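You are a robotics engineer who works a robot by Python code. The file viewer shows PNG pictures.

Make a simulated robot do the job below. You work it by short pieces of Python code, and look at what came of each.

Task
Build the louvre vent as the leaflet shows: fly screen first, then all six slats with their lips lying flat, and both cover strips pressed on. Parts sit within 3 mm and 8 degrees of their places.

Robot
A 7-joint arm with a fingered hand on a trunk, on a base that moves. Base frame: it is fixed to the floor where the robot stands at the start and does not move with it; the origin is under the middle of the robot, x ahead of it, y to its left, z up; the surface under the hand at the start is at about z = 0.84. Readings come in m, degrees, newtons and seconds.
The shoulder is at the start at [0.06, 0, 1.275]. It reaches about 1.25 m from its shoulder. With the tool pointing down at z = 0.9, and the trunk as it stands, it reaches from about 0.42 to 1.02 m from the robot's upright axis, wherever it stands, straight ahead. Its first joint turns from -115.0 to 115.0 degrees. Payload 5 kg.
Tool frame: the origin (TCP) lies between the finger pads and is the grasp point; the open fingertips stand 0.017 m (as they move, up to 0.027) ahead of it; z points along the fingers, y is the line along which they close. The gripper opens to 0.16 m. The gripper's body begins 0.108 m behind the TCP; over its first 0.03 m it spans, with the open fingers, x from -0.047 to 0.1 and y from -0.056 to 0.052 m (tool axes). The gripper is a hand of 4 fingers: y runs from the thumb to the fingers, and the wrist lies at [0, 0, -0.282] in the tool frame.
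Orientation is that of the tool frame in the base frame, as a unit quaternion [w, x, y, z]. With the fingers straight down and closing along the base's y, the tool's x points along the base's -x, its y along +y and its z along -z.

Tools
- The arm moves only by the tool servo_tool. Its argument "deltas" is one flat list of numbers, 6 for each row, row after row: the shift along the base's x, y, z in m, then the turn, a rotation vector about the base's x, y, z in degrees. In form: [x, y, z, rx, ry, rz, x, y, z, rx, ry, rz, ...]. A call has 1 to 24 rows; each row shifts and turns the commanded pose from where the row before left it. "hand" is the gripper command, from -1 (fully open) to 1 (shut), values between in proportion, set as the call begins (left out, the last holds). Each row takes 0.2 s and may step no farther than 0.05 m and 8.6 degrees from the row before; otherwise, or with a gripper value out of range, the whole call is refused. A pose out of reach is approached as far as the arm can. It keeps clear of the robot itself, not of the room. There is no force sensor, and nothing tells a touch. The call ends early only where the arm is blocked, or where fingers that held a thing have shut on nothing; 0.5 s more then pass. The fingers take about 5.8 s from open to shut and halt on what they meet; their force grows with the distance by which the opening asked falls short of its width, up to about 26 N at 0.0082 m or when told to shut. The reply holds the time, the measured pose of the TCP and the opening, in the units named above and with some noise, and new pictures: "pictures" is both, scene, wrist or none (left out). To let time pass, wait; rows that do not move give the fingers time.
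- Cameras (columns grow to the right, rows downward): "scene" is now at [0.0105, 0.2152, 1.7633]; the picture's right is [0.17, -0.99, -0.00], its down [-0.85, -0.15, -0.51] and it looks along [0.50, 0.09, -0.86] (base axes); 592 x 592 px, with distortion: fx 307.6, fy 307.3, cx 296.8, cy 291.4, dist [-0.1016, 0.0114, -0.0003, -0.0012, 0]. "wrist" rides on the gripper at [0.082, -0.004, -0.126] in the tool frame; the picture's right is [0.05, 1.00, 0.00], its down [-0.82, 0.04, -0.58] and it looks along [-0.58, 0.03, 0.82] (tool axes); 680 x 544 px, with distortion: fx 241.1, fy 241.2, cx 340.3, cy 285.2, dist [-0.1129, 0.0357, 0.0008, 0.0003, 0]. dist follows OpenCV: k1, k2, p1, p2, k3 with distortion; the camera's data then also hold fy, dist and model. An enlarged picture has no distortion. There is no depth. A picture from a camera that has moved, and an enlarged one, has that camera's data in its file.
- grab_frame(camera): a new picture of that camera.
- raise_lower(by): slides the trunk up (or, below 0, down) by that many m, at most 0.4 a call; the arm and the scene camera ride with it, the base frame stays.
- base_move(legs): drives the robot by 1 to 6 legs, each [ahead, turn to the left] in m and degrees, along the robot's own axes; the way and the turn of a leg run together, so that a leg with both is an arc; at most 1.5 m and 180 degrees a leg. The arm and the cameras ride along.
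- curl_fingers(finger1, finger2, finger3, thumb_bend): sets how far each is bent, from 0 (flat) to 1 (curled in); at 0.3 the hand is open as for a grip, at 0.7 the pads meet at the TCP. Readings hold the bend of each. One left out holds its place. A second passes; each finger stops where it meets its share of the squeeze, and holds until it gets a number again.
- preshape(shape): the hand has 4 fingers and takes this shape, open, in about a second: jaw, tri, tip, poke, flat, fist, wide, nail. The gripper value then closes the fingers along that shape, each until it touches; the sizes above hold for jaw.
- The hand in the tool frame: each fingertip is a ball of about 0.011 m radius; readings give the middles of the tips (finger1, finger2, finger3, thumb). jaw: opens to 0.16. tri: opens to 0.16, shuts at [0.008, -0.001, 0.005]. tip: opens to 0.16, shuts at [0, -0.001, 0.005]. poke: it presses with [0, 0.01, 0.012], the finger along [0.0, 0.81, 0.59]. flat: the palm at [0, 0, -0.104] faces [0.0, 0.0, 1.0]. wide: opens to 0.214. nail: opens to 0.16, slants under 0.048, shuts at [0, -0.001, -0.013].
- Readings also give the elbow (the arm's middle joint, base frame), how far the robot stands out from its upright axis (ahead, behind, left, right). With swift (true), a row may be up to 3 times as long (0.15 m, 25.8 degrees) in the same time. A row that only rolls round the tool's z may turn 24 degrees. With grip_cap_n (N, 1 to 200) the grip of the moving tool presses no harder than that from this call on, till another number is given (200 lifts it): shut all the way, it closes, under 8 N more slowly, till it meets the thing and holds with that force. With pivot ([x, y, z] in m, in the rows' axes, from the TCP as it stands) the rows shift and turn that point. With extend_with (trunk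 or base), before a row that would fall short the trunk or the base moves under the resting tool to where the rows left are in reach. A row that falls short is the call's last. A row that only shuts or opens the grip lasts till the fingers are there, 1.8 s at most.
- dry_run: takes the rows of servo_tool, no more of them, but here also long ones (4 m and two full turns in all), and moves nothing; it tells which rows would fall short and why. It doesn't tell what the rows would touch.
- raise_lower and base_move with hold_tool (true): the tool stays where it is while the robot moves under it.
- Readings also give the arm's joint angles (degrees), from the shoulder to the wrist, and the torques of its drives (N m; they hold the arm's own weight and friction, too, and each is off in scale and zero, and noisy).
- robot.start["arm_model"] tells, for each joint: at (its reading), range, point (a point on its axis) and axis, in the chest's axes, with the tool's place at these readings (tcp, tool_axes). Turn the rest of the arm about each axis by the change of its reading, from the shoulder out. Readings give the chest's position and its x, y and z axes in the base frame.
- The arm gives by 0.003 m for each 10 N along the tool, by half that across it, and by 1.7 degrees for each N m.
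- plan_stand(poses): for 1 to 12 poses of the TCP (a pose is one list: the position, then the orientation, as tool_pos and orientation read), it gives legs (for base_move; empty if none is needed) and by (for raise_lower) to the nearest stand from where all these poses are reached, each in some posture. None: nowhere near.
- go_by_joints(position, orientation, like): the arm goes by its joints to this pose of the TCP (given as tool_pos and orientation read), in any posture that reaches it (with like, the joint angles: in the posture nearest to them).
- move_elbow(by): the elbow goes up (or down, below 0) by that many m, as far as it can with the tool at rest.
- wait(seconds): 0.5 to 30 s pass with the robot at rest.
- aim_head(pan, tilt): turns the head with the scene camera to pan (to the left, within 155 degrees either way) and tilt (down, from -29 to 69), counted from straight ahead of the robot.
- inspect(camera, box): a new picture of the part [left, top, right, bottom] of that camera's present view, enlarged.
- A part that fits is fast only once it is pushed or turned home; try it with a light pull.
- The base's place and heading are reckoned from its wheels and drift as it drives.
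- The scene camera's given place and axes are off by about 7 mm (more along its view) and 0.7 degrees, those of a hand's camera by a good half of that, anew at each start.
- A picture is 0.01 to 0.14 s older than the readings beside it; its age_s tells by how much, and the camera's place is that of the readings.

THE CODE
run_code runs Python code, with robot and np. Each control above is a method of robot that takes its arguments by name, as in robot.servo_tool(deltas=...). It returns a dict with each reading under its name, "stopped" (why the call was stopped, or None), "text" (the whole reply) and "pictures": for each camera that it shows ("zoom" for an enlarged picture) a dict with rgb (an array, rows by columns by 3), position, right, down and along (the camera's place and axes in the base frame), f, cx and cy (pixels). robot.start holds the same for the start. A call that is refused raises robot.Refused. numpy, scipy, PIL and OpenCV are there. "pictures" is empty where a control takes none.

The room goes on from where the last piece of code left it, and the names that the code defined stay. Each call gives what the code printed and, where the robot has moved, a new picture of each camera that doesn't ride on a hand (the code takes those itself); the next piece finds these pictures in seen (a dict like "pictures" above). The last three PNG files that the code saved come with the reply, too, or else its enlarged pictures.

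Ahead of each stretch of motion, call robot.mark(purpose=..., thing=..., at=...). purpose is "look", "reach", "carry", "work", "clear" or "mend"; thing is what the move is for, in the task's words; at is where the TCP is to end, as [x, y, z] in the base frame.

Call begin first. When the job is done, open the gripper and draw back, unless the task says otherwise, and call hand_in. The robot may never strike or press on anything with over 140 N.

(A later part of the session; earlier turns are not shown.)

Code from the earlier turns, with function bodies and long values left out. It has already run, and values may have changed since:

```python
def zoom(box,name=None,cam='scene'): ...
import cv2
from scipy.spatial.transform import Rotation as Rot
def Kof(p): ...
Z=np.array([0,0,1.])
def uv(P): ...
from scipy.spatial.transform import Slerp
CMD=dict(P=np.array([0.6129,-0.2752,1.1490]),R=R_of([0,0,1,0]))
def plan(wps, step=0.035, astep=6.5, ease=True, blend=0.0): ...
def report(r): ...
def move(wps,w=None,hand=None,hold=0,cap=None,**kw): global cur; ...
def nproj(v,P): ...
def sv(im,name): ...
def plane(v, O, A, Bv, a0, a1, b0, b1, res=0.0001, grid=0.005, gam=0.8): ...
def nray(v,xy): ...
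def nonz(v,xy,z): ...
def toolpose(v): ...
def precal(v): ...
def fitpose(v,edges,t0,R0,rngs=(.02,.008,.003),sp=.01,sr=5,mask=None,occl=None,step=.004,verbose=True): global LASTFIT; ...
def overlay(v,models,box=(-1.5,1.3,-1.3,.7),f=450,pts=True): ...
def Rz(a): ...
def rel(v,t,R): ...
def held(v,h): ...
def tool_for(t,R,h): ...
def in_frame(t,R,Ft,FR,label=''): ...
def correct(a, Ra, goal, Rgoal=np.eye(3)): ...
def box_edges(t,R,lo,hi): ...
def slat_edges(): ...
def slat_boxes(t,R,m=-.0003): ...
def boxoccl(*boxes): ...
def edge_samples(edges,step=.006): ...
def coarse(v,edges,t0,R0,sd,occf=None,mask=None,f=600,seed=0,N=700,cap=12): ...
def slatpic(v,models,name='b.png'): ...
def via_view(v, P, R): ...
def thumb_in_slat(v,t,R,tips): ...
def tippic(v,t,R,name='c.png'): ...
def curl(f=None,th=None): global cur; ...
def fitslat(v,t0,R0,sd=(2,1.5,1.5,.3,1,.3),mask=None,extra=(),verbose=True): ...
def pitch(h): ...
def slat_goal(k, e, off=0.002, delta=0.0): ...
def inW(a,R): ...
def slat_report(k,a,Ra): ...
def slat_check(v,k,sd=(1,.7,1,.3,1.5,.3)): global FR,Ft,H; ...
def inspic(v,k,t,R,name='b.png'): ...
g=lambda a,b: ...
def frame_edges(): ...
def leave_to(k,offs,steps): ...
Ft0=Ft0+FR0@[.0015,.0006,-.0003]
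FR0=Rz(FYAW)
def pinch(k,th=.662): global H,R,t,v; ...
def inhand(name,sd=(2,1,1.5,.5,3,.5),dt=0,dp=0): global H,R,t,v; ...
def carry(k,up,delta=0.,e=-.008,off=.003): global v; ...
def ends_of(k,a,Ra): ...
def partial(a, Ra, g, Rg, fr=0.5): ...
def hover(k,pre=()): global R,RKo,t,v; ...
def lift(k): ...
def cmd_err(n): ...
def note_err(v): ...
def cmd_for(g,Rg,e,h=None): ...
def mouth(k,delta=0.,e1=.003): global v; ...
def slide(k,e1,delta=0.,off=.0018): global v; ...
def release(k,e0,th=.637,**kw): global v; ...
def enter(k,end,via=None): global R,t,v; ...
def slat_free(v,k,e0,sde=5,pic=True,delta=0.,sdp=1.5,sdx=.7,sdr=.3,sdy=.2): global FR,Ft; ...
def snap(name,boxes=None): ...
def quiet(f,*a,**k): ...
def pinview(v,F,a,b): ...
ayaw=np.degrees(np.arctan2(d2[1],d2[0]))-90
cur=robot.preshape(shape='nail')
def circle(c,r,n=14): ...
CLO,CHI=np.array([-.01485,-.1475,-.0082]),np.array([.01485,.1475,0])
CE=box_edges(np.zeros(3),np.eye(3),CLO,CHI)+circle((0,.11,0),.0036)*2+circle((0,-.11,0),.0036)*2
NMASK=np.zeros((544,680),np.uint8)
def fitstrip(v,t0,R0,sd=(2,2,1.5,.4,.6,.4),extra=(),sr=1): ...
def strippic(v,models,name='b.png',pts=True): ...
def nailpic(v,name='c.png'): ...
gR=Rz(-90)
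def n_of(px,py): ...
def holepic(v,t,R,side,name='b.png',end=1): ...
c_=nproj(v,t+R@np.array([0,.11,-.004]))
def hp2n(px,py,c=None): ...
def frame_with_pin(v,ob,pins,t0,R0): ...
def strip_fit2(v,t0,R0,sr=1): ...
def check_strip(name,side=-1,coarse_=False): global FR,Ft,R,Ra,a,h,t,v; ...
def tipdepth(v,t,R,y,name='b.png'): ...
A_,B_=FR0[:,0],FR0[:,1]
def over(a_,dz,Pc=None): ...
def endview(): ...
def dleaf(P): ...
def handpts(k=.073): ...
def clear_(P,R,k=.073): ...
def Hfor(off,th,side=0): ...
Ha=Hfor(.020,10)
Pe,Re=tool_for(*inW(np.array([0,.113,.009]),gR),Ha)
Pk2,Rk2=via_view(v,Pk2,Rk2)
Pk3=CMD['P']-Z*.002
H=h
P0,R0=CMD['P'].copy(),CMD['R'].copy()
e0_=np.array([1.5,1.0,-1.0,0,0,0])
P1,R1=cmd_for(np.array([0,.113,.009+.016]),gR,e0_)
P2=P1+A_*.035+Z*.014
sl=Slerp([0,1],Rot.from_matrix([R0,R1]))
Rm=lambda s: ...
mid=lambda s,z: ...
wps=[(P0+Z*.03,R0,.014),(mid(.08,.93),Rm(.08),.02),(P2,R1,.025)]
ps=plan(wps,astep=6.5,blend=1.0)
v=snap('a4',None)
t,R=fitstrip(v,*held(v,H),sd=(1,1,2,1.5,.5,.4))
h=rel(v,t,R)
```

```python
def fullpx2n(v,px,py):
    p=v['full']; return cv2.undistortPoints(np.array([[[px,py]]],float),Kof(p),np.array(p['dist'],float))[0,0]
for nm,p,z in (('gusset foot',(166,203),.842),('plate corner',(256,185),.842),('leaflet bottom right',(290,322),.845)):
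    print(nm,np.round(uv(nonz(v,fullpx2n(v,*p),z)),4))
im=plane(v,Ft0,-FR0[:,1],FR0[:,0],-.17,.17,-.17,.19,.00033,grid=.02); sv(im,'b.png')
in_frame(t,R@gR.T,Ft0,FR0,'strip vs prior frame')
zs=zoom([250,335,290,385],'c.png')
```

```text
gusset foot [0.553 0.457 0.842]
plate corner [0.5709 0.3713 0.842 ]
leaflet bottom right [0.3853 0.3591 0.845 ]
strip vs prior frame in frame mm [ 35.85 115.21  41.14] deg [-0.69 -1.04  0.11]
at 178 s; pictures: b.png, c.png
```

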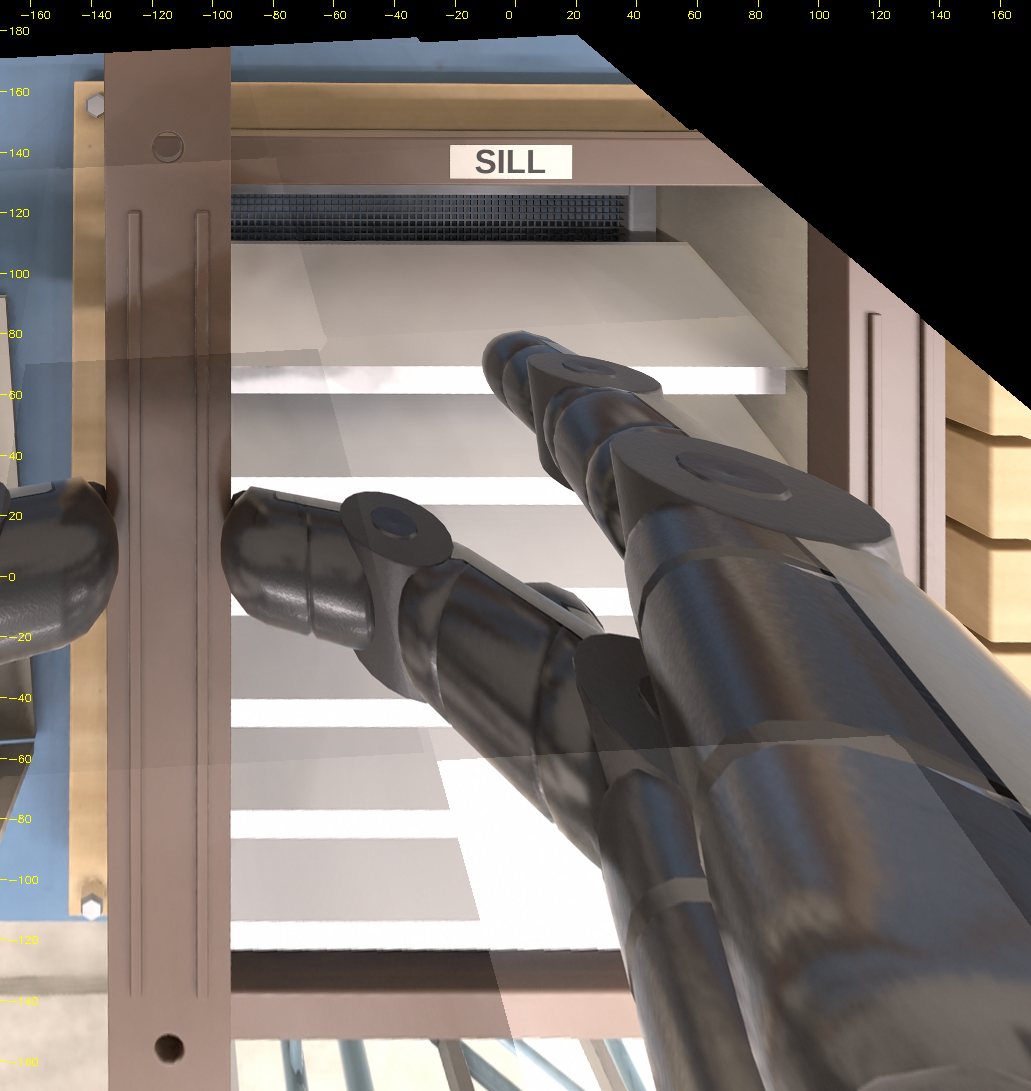

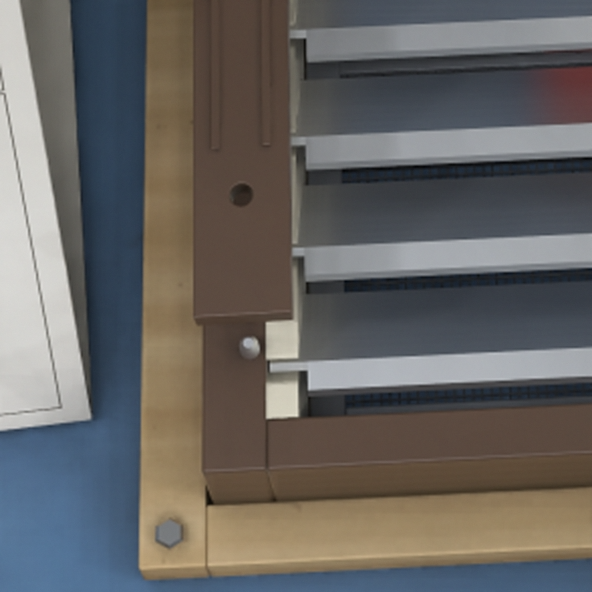

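```python
FE2=[((.1317,-.09,0),(.1317,.09,0)),((-.1315,-.09,-.0003),(-.1315,.09,-.0003)),((-.1473,-.09,-.0002),(-.1473,.09,-.0002)),
     ((-.12,-.098,0),(.12,-.098,0)),((-.12,-.0981,.0087),(.12,-.0981,.0087)),((-.12,-.1278,.0088),(.12,-.1278,.0088)),
     ((.135,.02,0),(.144,.02,0)),((.135,-.02,0),(.144,-.02,0))]
def idle_occl(v):
    P,Rt=toolpose(v); return (P,Rt,(-.05,.04,-.12),(.048,.14,.022))
def fitframe2(v,t,R,pins=(),t0=None,R0=None):
    t0=Ft0+FR0@[-.0019,.0014,.0007] if t0 is None else t0; R0=FR0 if R0 is None else R0
    oc=boxoccl((t,R,CLO-.001,CHI+.001),idle_occl(v))
    F=fitpose(v,FE2,t0,R0,rngs=(.012,.006,.003),sp=.002,sr=.3,mask=NMASK,occl=oc,step=.003)
    ob,e=LASTFIT
    print([(i,sum(o[3]==i for o in ob),round(1000*float(np.mean([x for o,x in zip(ob,e) if o[3]==i] or [0])),2)) for i in range(len(FE2))])
    if pins: F=frame_with_pin(v,[o for o,x in zip(ob,e) if abs(x)<.0015],pins,t0,R0)
    in_frame(*F,Ft0,FR0,' frame vs prior'); return F
Ft,FR=fitframe2(v,t,R)
a,Ra=in_frame(t,R@gR.T,Ft,FR,'strip'); e=note_err(v)
sv(overlay(v,[(CE,t,R,(255,0,0)),(FE2,Ft,FR,(0,255,0))],box=(-.5,1.6,-1.1,.5),f=600),'b.png')
```

```text
fit n 131 inl 113 rms mrad 0.65 d [-0.33  2.03  1.13] [ 0.5  -0.11 -0.15] sd [0.05 0.26 0.14] [0.07 0.07 0.02]
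[(0, 58, -0.11), (1, 21, 0.73), (2, 22, -0.34), (3, 12, 0.95), (4, 9, -0.43), (5, 3, -1.05), (6, 3, -0.13), (7, 3, 0.08)]
 frame vs prior in frame mm [-2.23  3.43  1.83] deg [ 0.5  -0.11 -0.15]
strip in frame mm [ 37.86 112.21  38.26] deg [-1.18 -0.93  0.27]
cmd err [ 3.97  0.28 -1.43 -0.4  -0.11  0.19]
at 178 s; pictures: b.png
```

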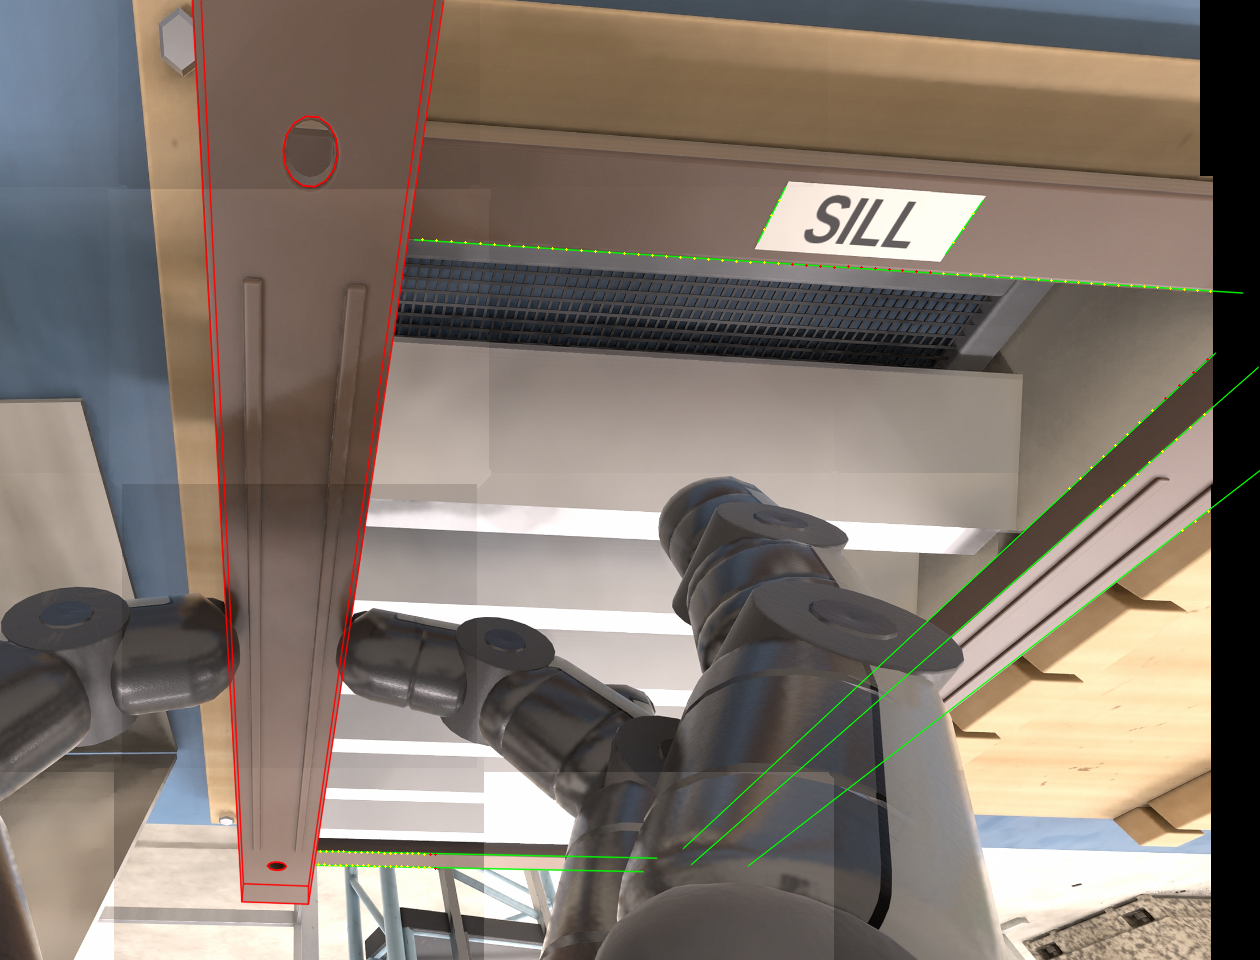

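```python
H=h
a_est=np.array([.0378,.1132,.0392]); Ra_est=Rot.from_rotvec([0,-.9,.27],degrees=True).as_matrix()
Pc,Rc=correct(a_est,Ra_est,[0,.113,.020],Rot.from_rotvec([0,.3,0],degrees=True).as_matrix())
print(uv(Pc),clear_(Pc+A_*.003+B_*.001,Rc))
r=move([(Pc+Z*.007+A_*.002,Rc,.012),(Pc,Rc,.005)],blend=.5)
def check_a(name,pin=None):
    global v,t,R,Ft,FR,a,Ra,h,c_
    v=snap(name,None); precal(v)
    t,R=fitstrip(v,*held(v,H),sd=(1,1,2,1.5,.5,.4)); h=rel(v,t,R); in_frame(*toolpose(v),t,R,'TCP in strip'); print(np.round(Rot.from_matrix(H[1].T@h[1]).as_rotvec(degrees=True),2))
    Ft,FR=fitframe2(v,t,R)
    a,Ra=in_frame(t,R@gR.T,Ft,FR,'strip'); note_err(v)
    c_=nproj(v,t+R@np.array([0,.11,-.004]))
    holepic(v,t,R,1)
check_a('a5')
zs=zoom([228,285,318,385],'c.png')
```

```text
[0.514  0.2983 0.905 ] (np.float64(8.8), array([-0.03 , -0.056, -0.167]))
t 180.1 stopped None uv [0.5153 0.2994 0.9051] err mm [1.3 1.1 0.1] rot err [0.09 0.06 0.1 ] w 0.0221
 coarse 0.436
 fit n 159 inl 155 rms mrad 0.33 d [-0.03  1.81  0.22] [-0.27 -0.28  0.  ] sd [0.01 0.26 0.07] [0.04 0.33 0.01]
TCP in strip in frame mm [ 1.3  17.76 -2.69] deg [121.75 121.45 -12.26]
[-0.15 -0.24  0.01]
 fit n 74 inl 74 rms mrad 0.18 d [-0.    8.9   3.48] [ 0.06 -1.29  0.18] sd [0.06 1.04 0.39] [0.08 0.16 0.01]
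[(0, 32, 0.0), (1, 18, 0.05), (2, 19, -0.05), (3, 4, -0.12), (4, 1, 0.07), (5, 0, 0.0), (6, 0, 0.0), (7, 0, 0.0)]
 frame vs prior in frame mm [-1.9  10.3   4.18] deg [ 0.06 -1.29  0.18]
strip in frame mm [  1.45 103.59  17.09] deg [-1.07  2.03 -0.33]
cmd err [ 3.77 -8.26 -4.2  -0.05  1.51 -0.17]
at 180 s; pictures: scene, a.png, b.png, c.png
```

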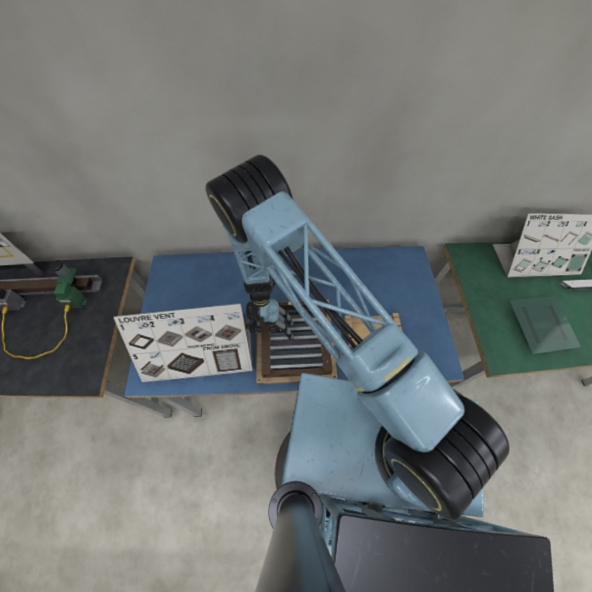

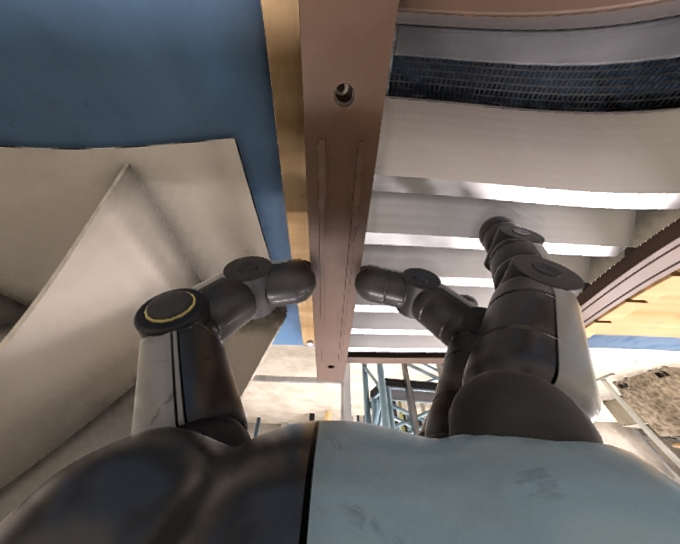

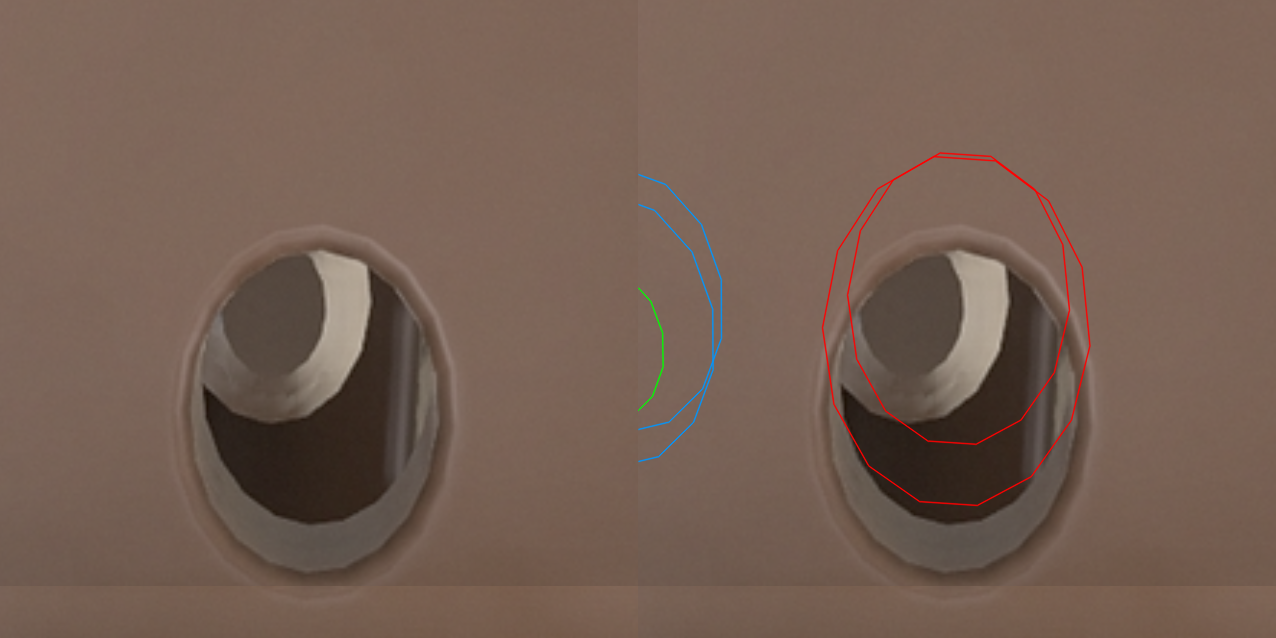

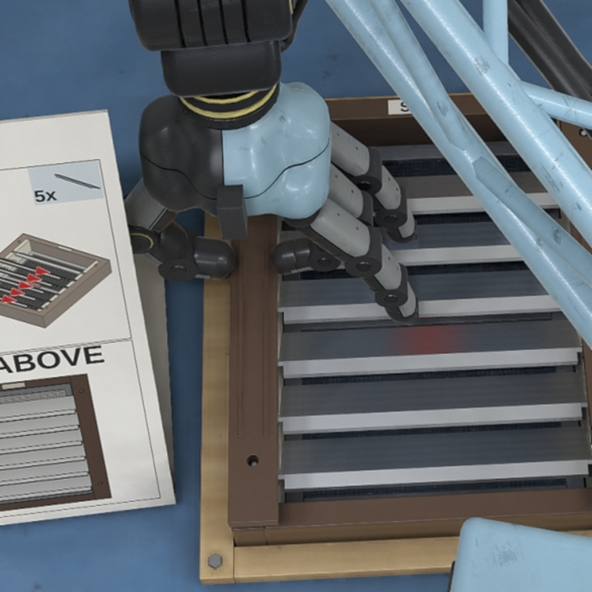

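```python
pin_n=hp2n(273,308)
t,R=strip_fit2(v,*held(v,H)); h=rel(v,t,R); in_frame(*toolpose(v),t,R,'TCP in strip'); print(np.round(Rot.from_matrix(H[1].T@h[1]).as_rotvec(degrees=True),2))
in_frame(t,R@gR.T,Ft0,FR0,'strip vs prior')
def pin_in_strip(v,t,R,n,depths=(9,11,12.5,14)):
    o,d=nray(v,n); o=R.T@(o-t); d=R.T@d
    for dz in depths: print(' pin tip if',dz,'deep:',np.round((o+d*(-dz/1000-o[2])/d[2])*1000-[0,110,0],2))
pin_in_strip(v,t,R,pin_n)
t0_=Ft0+FR0@[-.0019,.002,.001]
F=fitpose(v,FE2[:3],t0_,FR0,rngs=(.012,.006,.003),sp=.001,sr=.05,mask=NMASK,occl=boxoccl((t,R,CLO-.001,CHI+.001),idle_occl(v)),step=.003)
in_frame(*F,Ft0,FR0,'frame'); in_frame(t,R@gR.T,*F,'strip')
im=plane(v,Ft0,-FR0[:,1],FR0[:,0],-.17,.17,-.17,.19,.00033,grid=.02); sv(im,'b.png')
zs=zoom([258,355,274,371],'c.png')
```

```text
fit n 189 inl 173 rms mrad 0.45 d [-0.   -0.   -0.06] [0.02 0.04 0.  ] sd [0.02 0.02 0.05] [0.02 0.38 0.01]
TCP in strip in frame mm [ 1.31 19.24 -2.45] deg [121.56 121.21 -12.12]
[0.02 0.04 0.  ]
strip vs prior in frame mm [ -2.65 113.88  21.12] deg [-0.74  0.58 -0.17]
 pin tip if 9 deep: [-1.36  1.2  -9.  ]
 pin tip if 11 deep: [ -1.38   1.01 -11.  ]
 pin tip if 12.5 deep: [ -1.4    0.88 -12.5 ]
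 pin tip if 14 deep: [ -1.41   0.74 -14.  ]
 fit n 66 inl 66 rms mrad 0.07 d [0.   0.   3.37] [ 0.01 -1.35  0.17] sd [0.06 1.   0.43] [0.05 0.18 0.01]
frame in frame mm [-1.9   2.    4.37] deg [ 0.01 -1.35  0.17]
strip in frame mm [ -0.02 111.88  16.74] deg [-0.75  1.93 -0.34]
at 180 s; pictures: b.png, c.png
```

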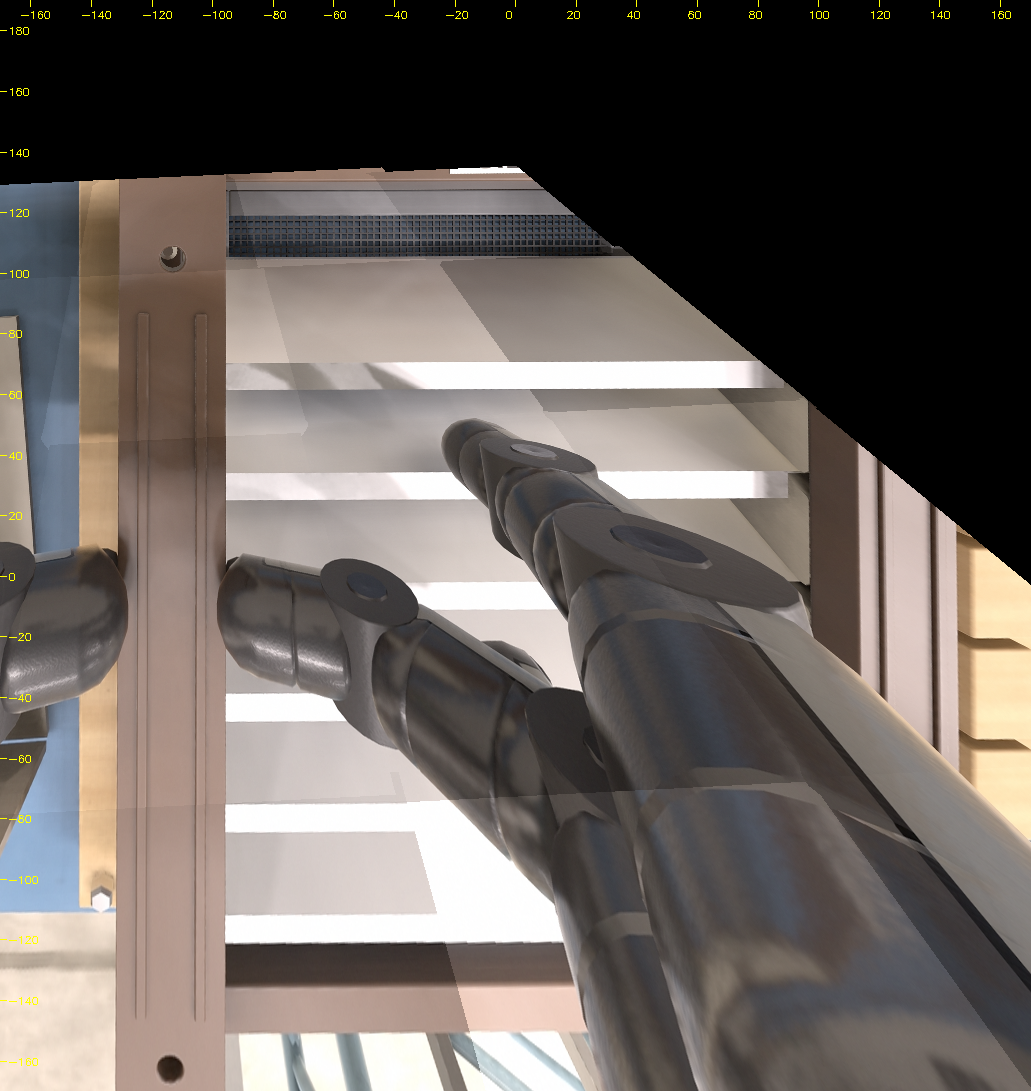

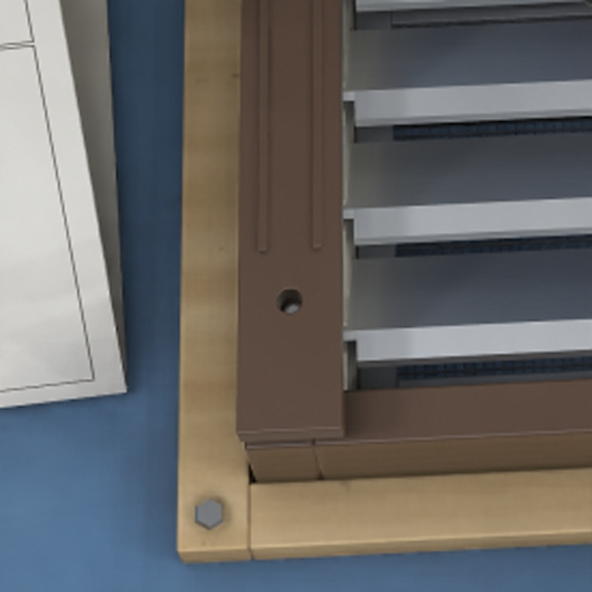

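```python
H=h
a_est=np.array([-.00095,.1122,.0205]); Ra_est=Rot.from_rotvec([0,.5,-.3],degrees=True).as_matrix()
Pa,Rc=correct(a_est,Ra_est,[0,.113,.0182])
Pb,_=correct(a_est,Ra_est,[0,.113,.0135])
r=move([(Pa,Rc,.0015),(Pb,Rc,.0015)],ease=False)
print(cur['bend'],cur['fingertips'],cur['joint torques'])
def check_a(name):
    global v,t,R,h,c_
    v=snap(name,None); precal(v)
    t,R=strip_fit2(v,*held(v,H)); h=rel(v,t,R); in_frame(*toolpose(v),t,R,'TCP in strip'); print(np.round(Rot.from_matrix(H[1].T@h[1]).as_rotvec(degrees=True),2))
    in_frame(t,R@gR.T,Ft0,FR0,'strip vs prior')
    sv(np.hstack([tipdepth(v,t,R,-.11),tipdepth(v,t,R,.11)]),'b.png')
    zoom([258,355,274,371],'c.png')
check_a('a6')
```

```text
t 181.4 stopped None uv [0.5157 0.3013 0.899 ] err mm [0.7 2.1 0.8] rot err [-0.06  0.24 -0.18] w 0.0221
[0.26, 0.7, 0.27, 0.55] [[0.0303, 0.0959, 0.0048], [0.0007, 0.0211, -0.0121], [-0.0301, 0.094, 0.005], [0.0002, -0.0238, -0.0138]] [0.72, -46.23, -0.97, -5.43, 0.14, 0.27, -0.18]
 fit n 138 inl 135 rms mrad 0.34 d [0.12 1.7  0.66] [-1.14 -0.27  0.11] sd [0.02 0.27 0.08] [0.05 0.36 0.01]
TCP in strip in frame mm [ 1.21 17.6  -2.77] deg [122.39 121.88 -11.28]
[-1.14 -0.27  0.11]
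strip vs prior in frame mm [ -0.73 114.9   14.7 ] deg [-1.06  1.31 -0.02]
at 181 s; pictures: scene, a.png, b.png, c.png
```

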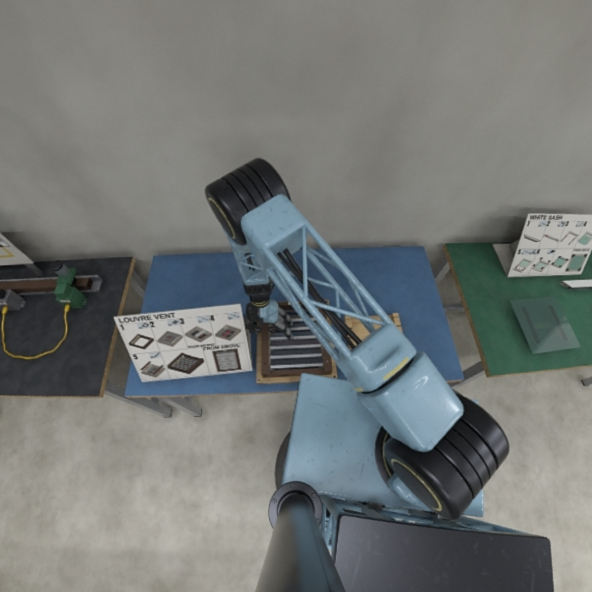

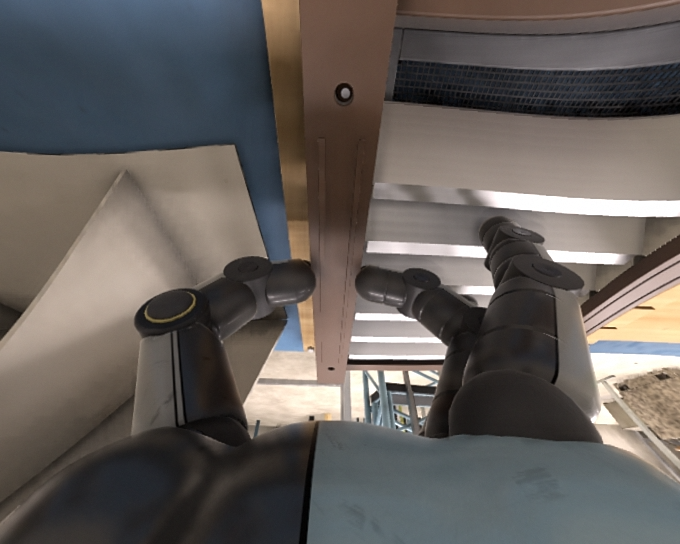

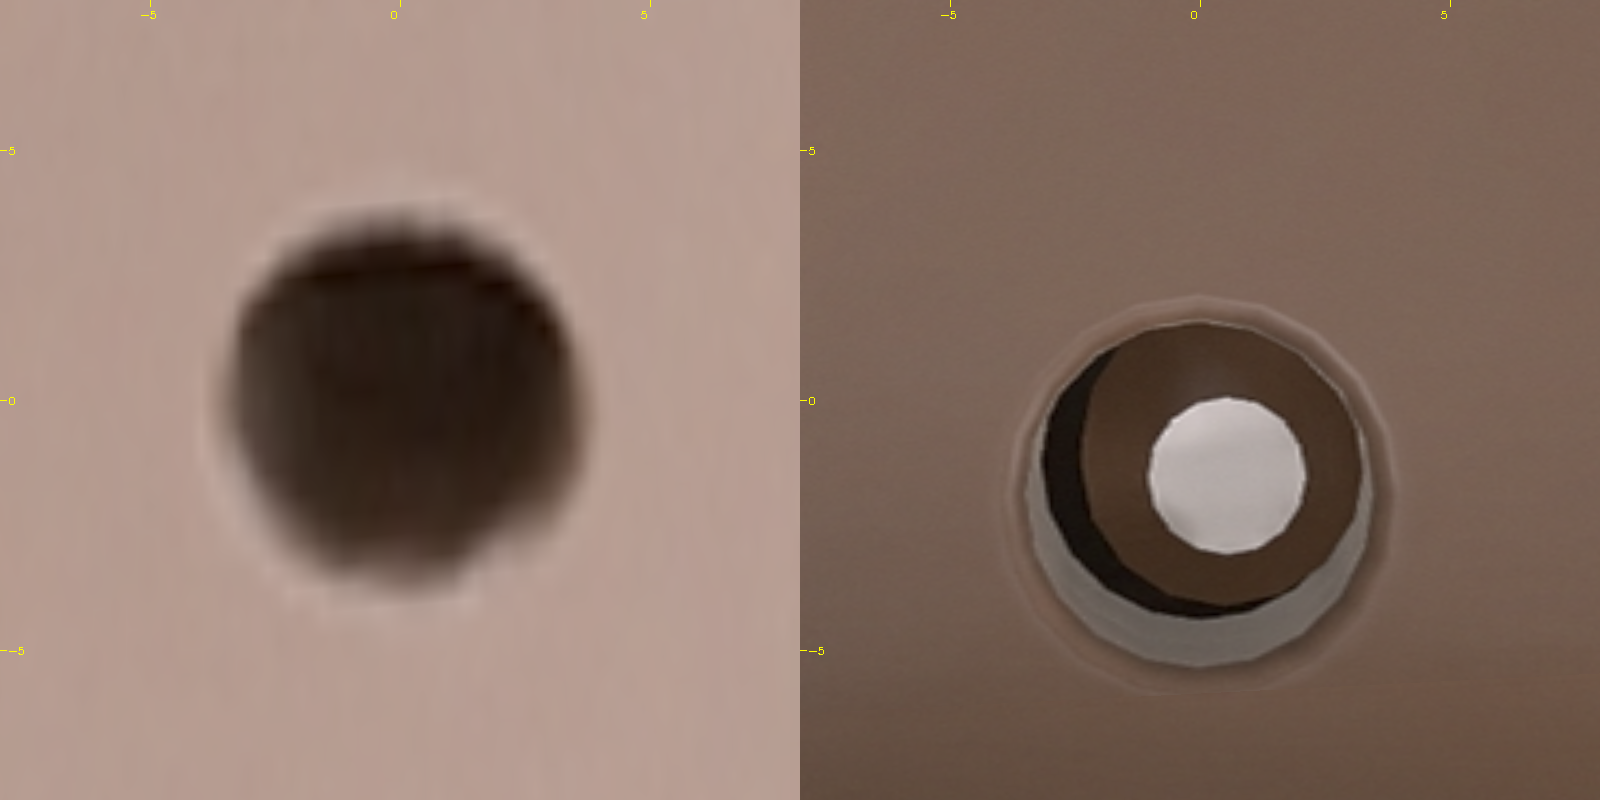

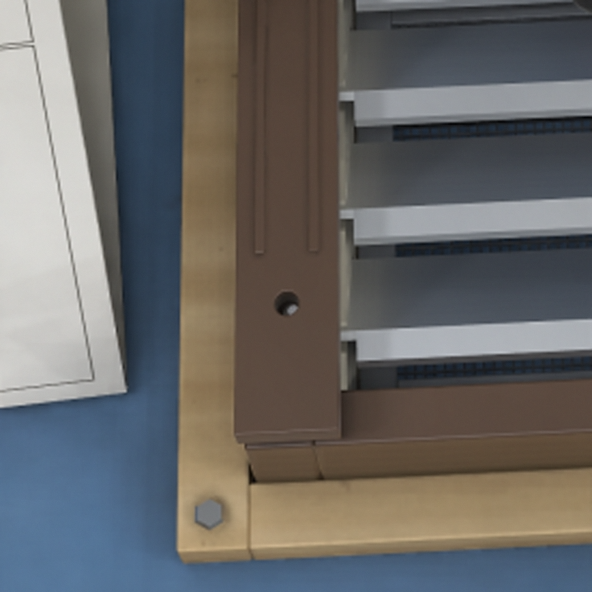

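```python
cur=robot.curl_fingers(finger1=0,finger3=0); report(cur); print(cur['bend'],cur['fingertips'],cur['shape'])
r=move([(CMD['P']-B_*.0007-Z*.002,Rot.from_rotvec(B_*-.3,degrees=True).as_matrix()@CMD['R'],.001)],ease=False)
print(cur['bend'],cur['fingertips'],cur['joint torques'])
H=(np.array(H[0]),H[1]@Rot.from_rotvec([-.6,0,0],degrees=True).as_matrix())
check_a('a7')
```

```text
t 182.4 stopped None uv [0.5156 0.3013 0.8991] err mm [0.6 2.2 0.9] rot err [ 0.05  0.22 -0.19] w 0.1241
[0.14, 0.7, 0.14, 0.55] [[0.0304, 0.1106, -0.0052], [0.0007, 0.0211, -0.0121], [-0.0302, 0.1099, -0.0042], [0.0002, -0.0238, -0.0138]] fingers
t 183.4 stopped None uv [0.5161 0.3002 0.8968] err mm [1.1 1.7 0.6] rot err [0.02 0.07 0.04] w 0.1261
[0.12, 0.7, 0.12, 0.55] [[0.0303, 0.1127, -0.0057], [0.0007, 0.0211, -0.0121], [-0.0299, 0.112, -0.0046], [0.0002, -0.0238, -0.0138]] [-1.21, -46.03, -2.15, -5.37, -0.01, 0.52, -0.29]
 fit n 178 inl 162 rms mrad 0.4 d [ 0.16 -0.01  0.41] [0.07 0.91 0.11] sd [0.02 0.02 0.05] [0.02 0.38 0.01]
TCP in strip in frame mm [ 1.24 19.27 -2.67] deg [121.65 120.89 -10.58]
[0.07 0.91 0.11]
strip vs prior in frame mm [ -1.57 115.44  12.83] deg [0.06 0.19 0.09]
at 183 s; pictures: scene, a.png, b.png, c.png
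```

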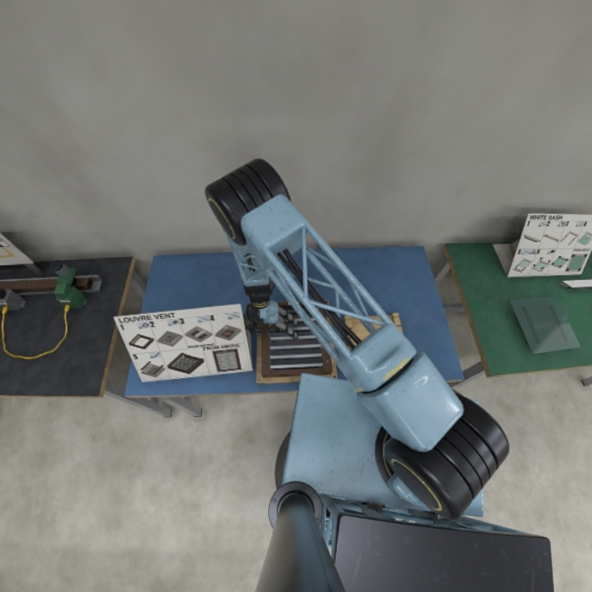

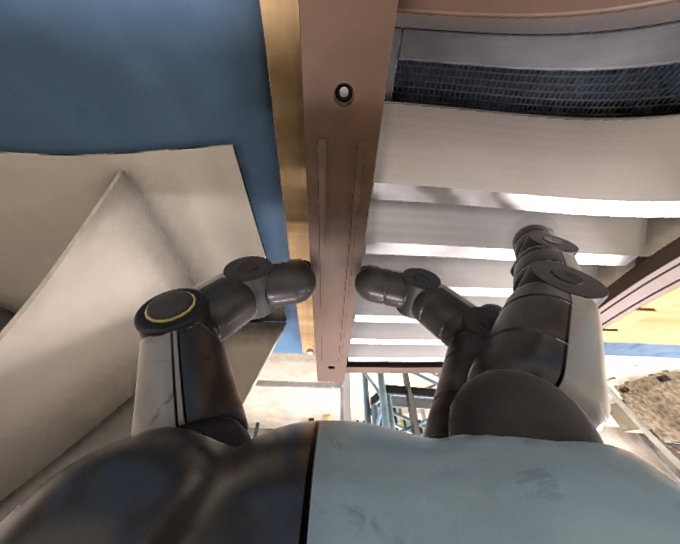

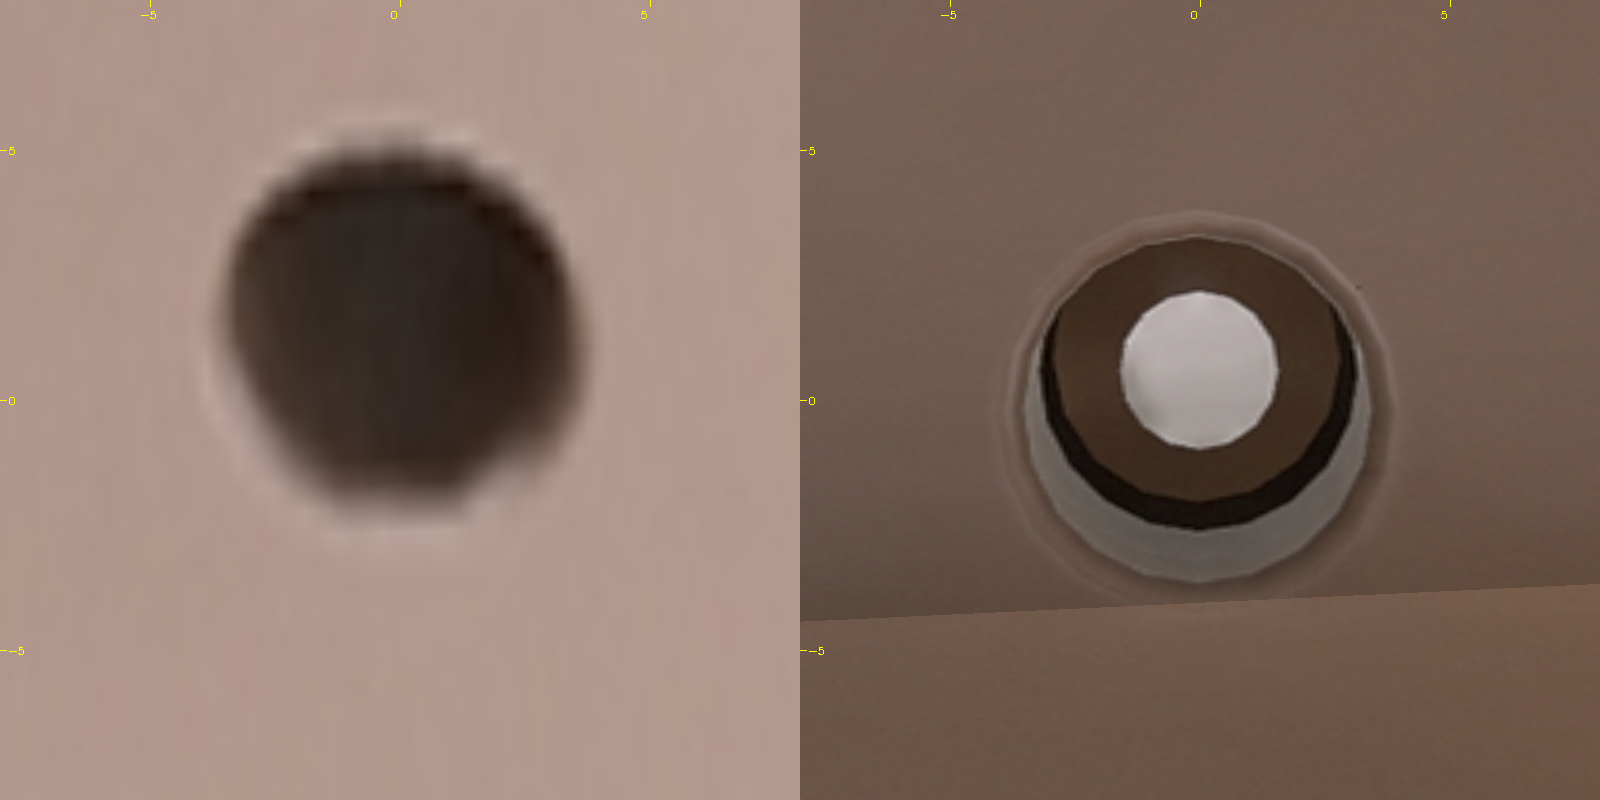

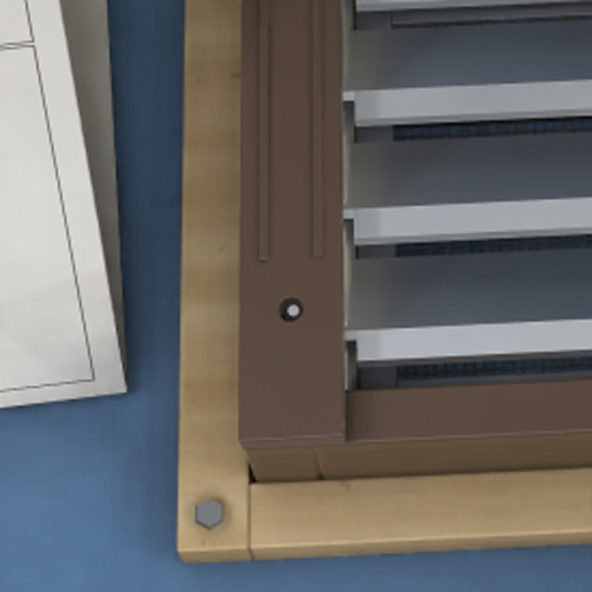

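```python
H=h
Pseat=CMD['P']-Z*.0032
robot.mark(purpose='work',thing='second cover strip',at=[float(x) for x in Pseat])
r=move([(Pseat-Z*.0035,CMD['R'],.0017)],ease=False,hold=1)
print(cur['bend'],cur['fingertips'],cur['joint torques'])
check_a('a8')
```

```text
t 184.8 stopped None uv [0.5173 0.2997 0.8944] err mm [2.3 1.3 4.9] rot err [ 0.12 -0.06  0.03] w 0.135
[0.03, 0.7, 0.05, 0.55] [[0.0295, 0.1228, -0.0134], [-0.0004, 0.0212, -0.013], [-0.0298, 0.1214, -0.0114], [0.0005, -0.0248, -0.015]] [-0.99, -41.09, -3.52, -4.2, 0.09, -0.61, -0.29]
 fit n 189 inl 160 rms mrad 0.56 d [ 0.47 -0.29  0.56] [ 0.07 -0.2  -0.03] sd [0.02 0.02 0.06] [0.03 0.36 0.01]
TCP in strip in frame mm [ 0.74 19.55 -3.26] deg [121.65 120.99 -10.88]
[ 0.07 -0.2  -0.03]
strip vs prior in frame mm [ -2.05 114.92  10.12] deg [0.08 0.13 0.14]
at 185 s; pictures: scene, a.png, b.png, c.png
```

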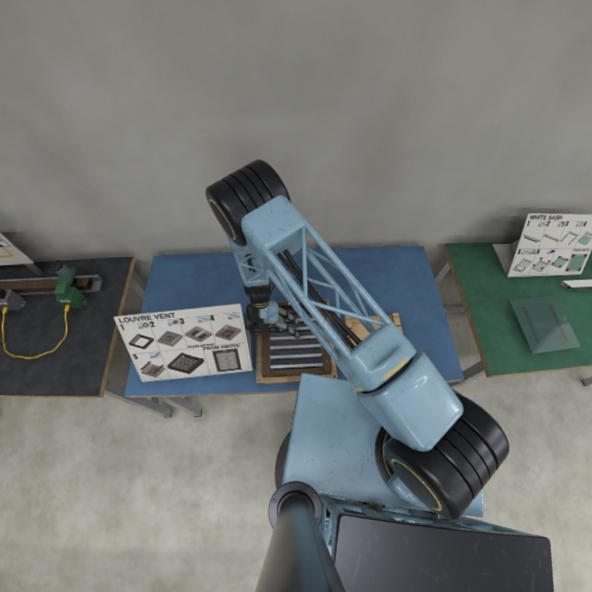

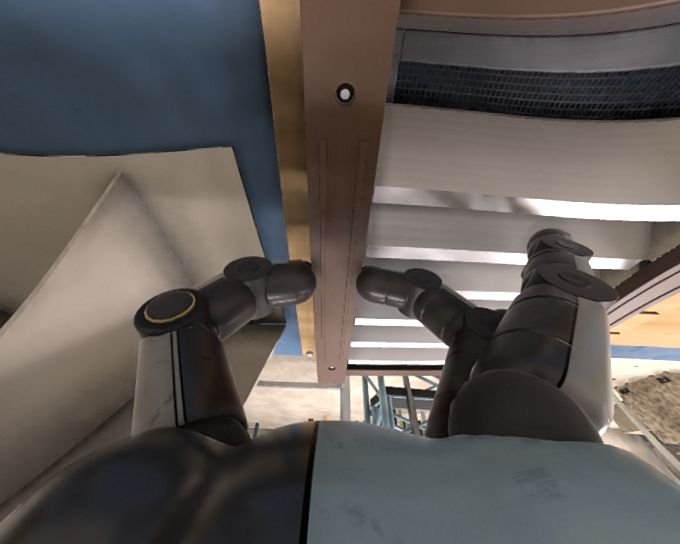

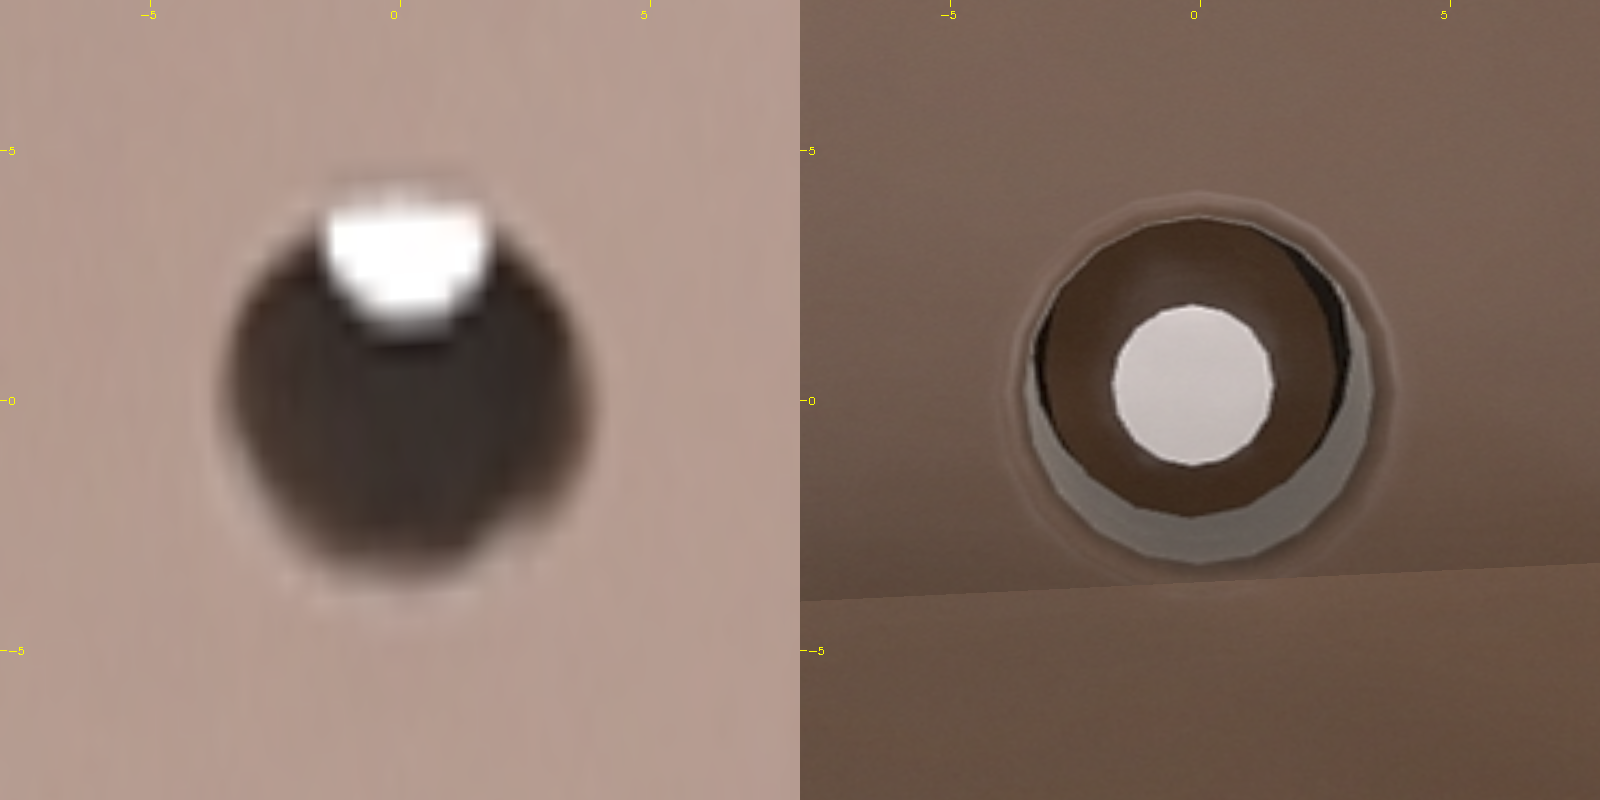

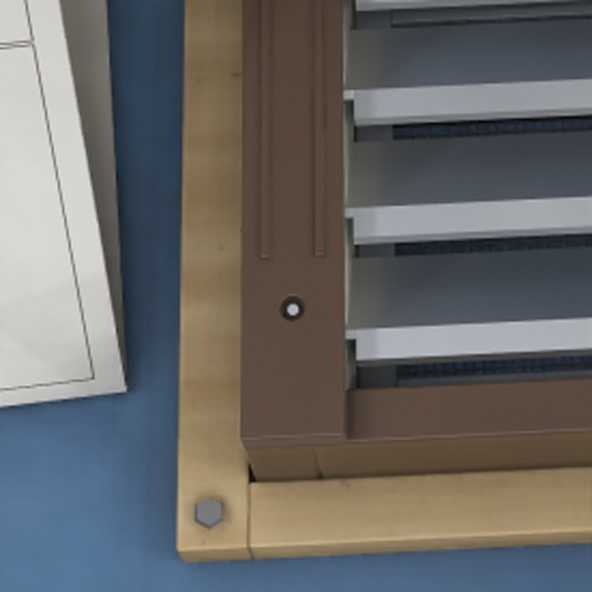

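```python
r=move([(CMD['P']+Z*.0085,CMD['R'],.002)],ease=False)
print(cur['bend'],cur['fingertips'],cur['joint torques'])
check_a('a9')
```

```text
t 186.2 stopped None uv [0.5166 0.2999 0.8968] err mm [ 1.5  1.4 -1.2] rot err [ 0.01  0.06 -0.08] w 0.1388
[0.0, 0.7, 0.01, 0.55] [[0.03, 0.1268, -0.0165], [-0.0001, 0.0211, -0.0116], [-0.0303, 0.1258, -0.0166], [0.0, -0.0243, -0.0127]] [-1.43, -47.15, -2.13, -3.25, 0.23, 1.3, -0.24]
Traceback (most recent call last):
  File "code127", line 10, in check_a
    t,R=strip_fit2(v,*held(v,H)); h=rel(v,t,R); in_frame(*toolpose(v),t,R,'TCP in strip'); print(np.round(Rot.from_matrix(H[1].T@h[1]).as_rotvec(degrees=True),2))
        ~~~~~~~~~~^^^^^^^^^^^^^^
  File "code104", line 8, in strip_fit2
    return fitpose(v,CE,t0,R0,rngs=(.012,.006,.003),sp=.001,sr=sr,mask=NMASK,occl=occf(t0,R0),step=.004)
  File "code31", line 55, in fitpose
    s=least_squares(res,x,loss='soft_l1',x_scale=.001); s=least_squares(res,s.x,loss='cauchy',x_scale=.001); x=s.x
  File "code31", line 54, in res
    return np.r_[((nproj(v,t0+R0@x[:3]+q@R_.T)-m)*n).sum(1)/sg,x[:3]/sp,x[3:]/np.radians(sr)]
                                       ~^~~~~
ValueError: matmul: Input operand 1 has a mismatch in its core dimension 0, with gufunc signature (n?,k),(k,m?)->(n?,m?) (size 3 is different from 0)
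at 186 s; pictures: scene, a.png
```

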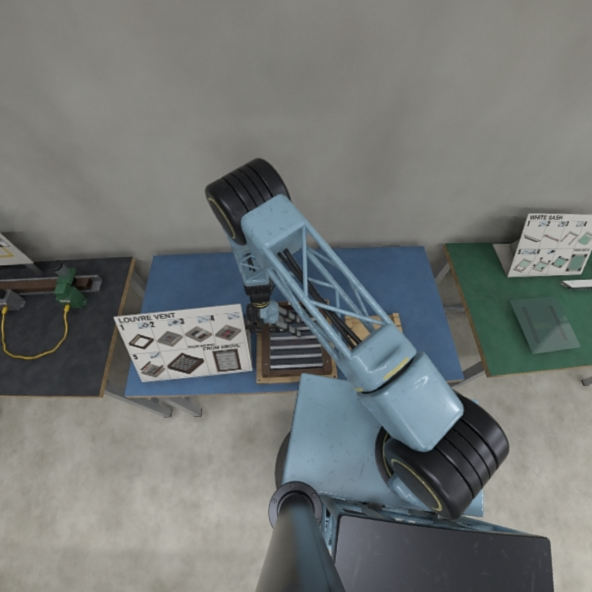

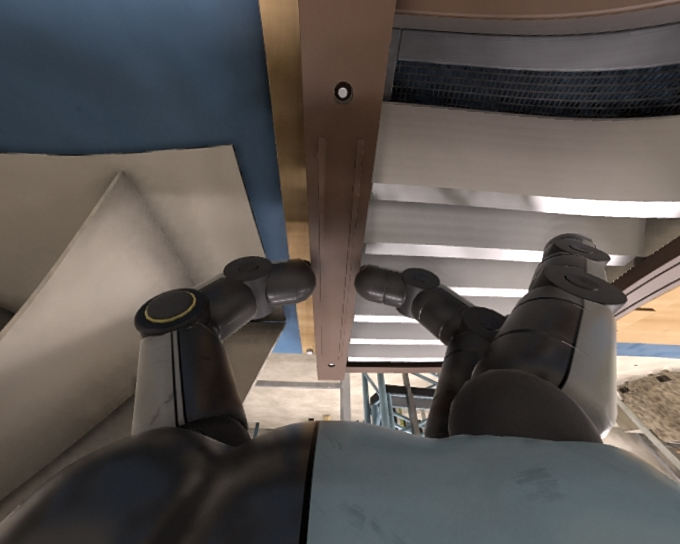

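```python
t,R=fitstrip(v,t,R,sd=(1,1.5,2,.5,.5,.4)); h=rel(v,t,R); in_frame(*toolpose(v),t,R,'TCP in strip'); in_frame(t,R@gR.T,Ft0,FR0,'strip vs prior')
sv(np.hstack([tipdepth(v,t,R,-.11),tipdepth(v,t,R,.11)]),'b.png')
zoom([258,355,274,371],'c.png')
```

```text
coarse 0.426
 fit n 187 inl 169 rms mrad 0.54 d [-0.02 -0.27 -0.14] [ 0.05 -0.04  0.01] sd [0.02 0.02 0.05] [0.02 0.43 0.01]
TCP in strip in frame mm [ 1.41 19.3  -0.22] deg [121.71 120.81 -10.99]
strip vs prior in frame mm [ -1.88 114.55   9.23] deg [-0.14 -0.04  0.16]
at 186 s; pictures: b.png, c.png
```

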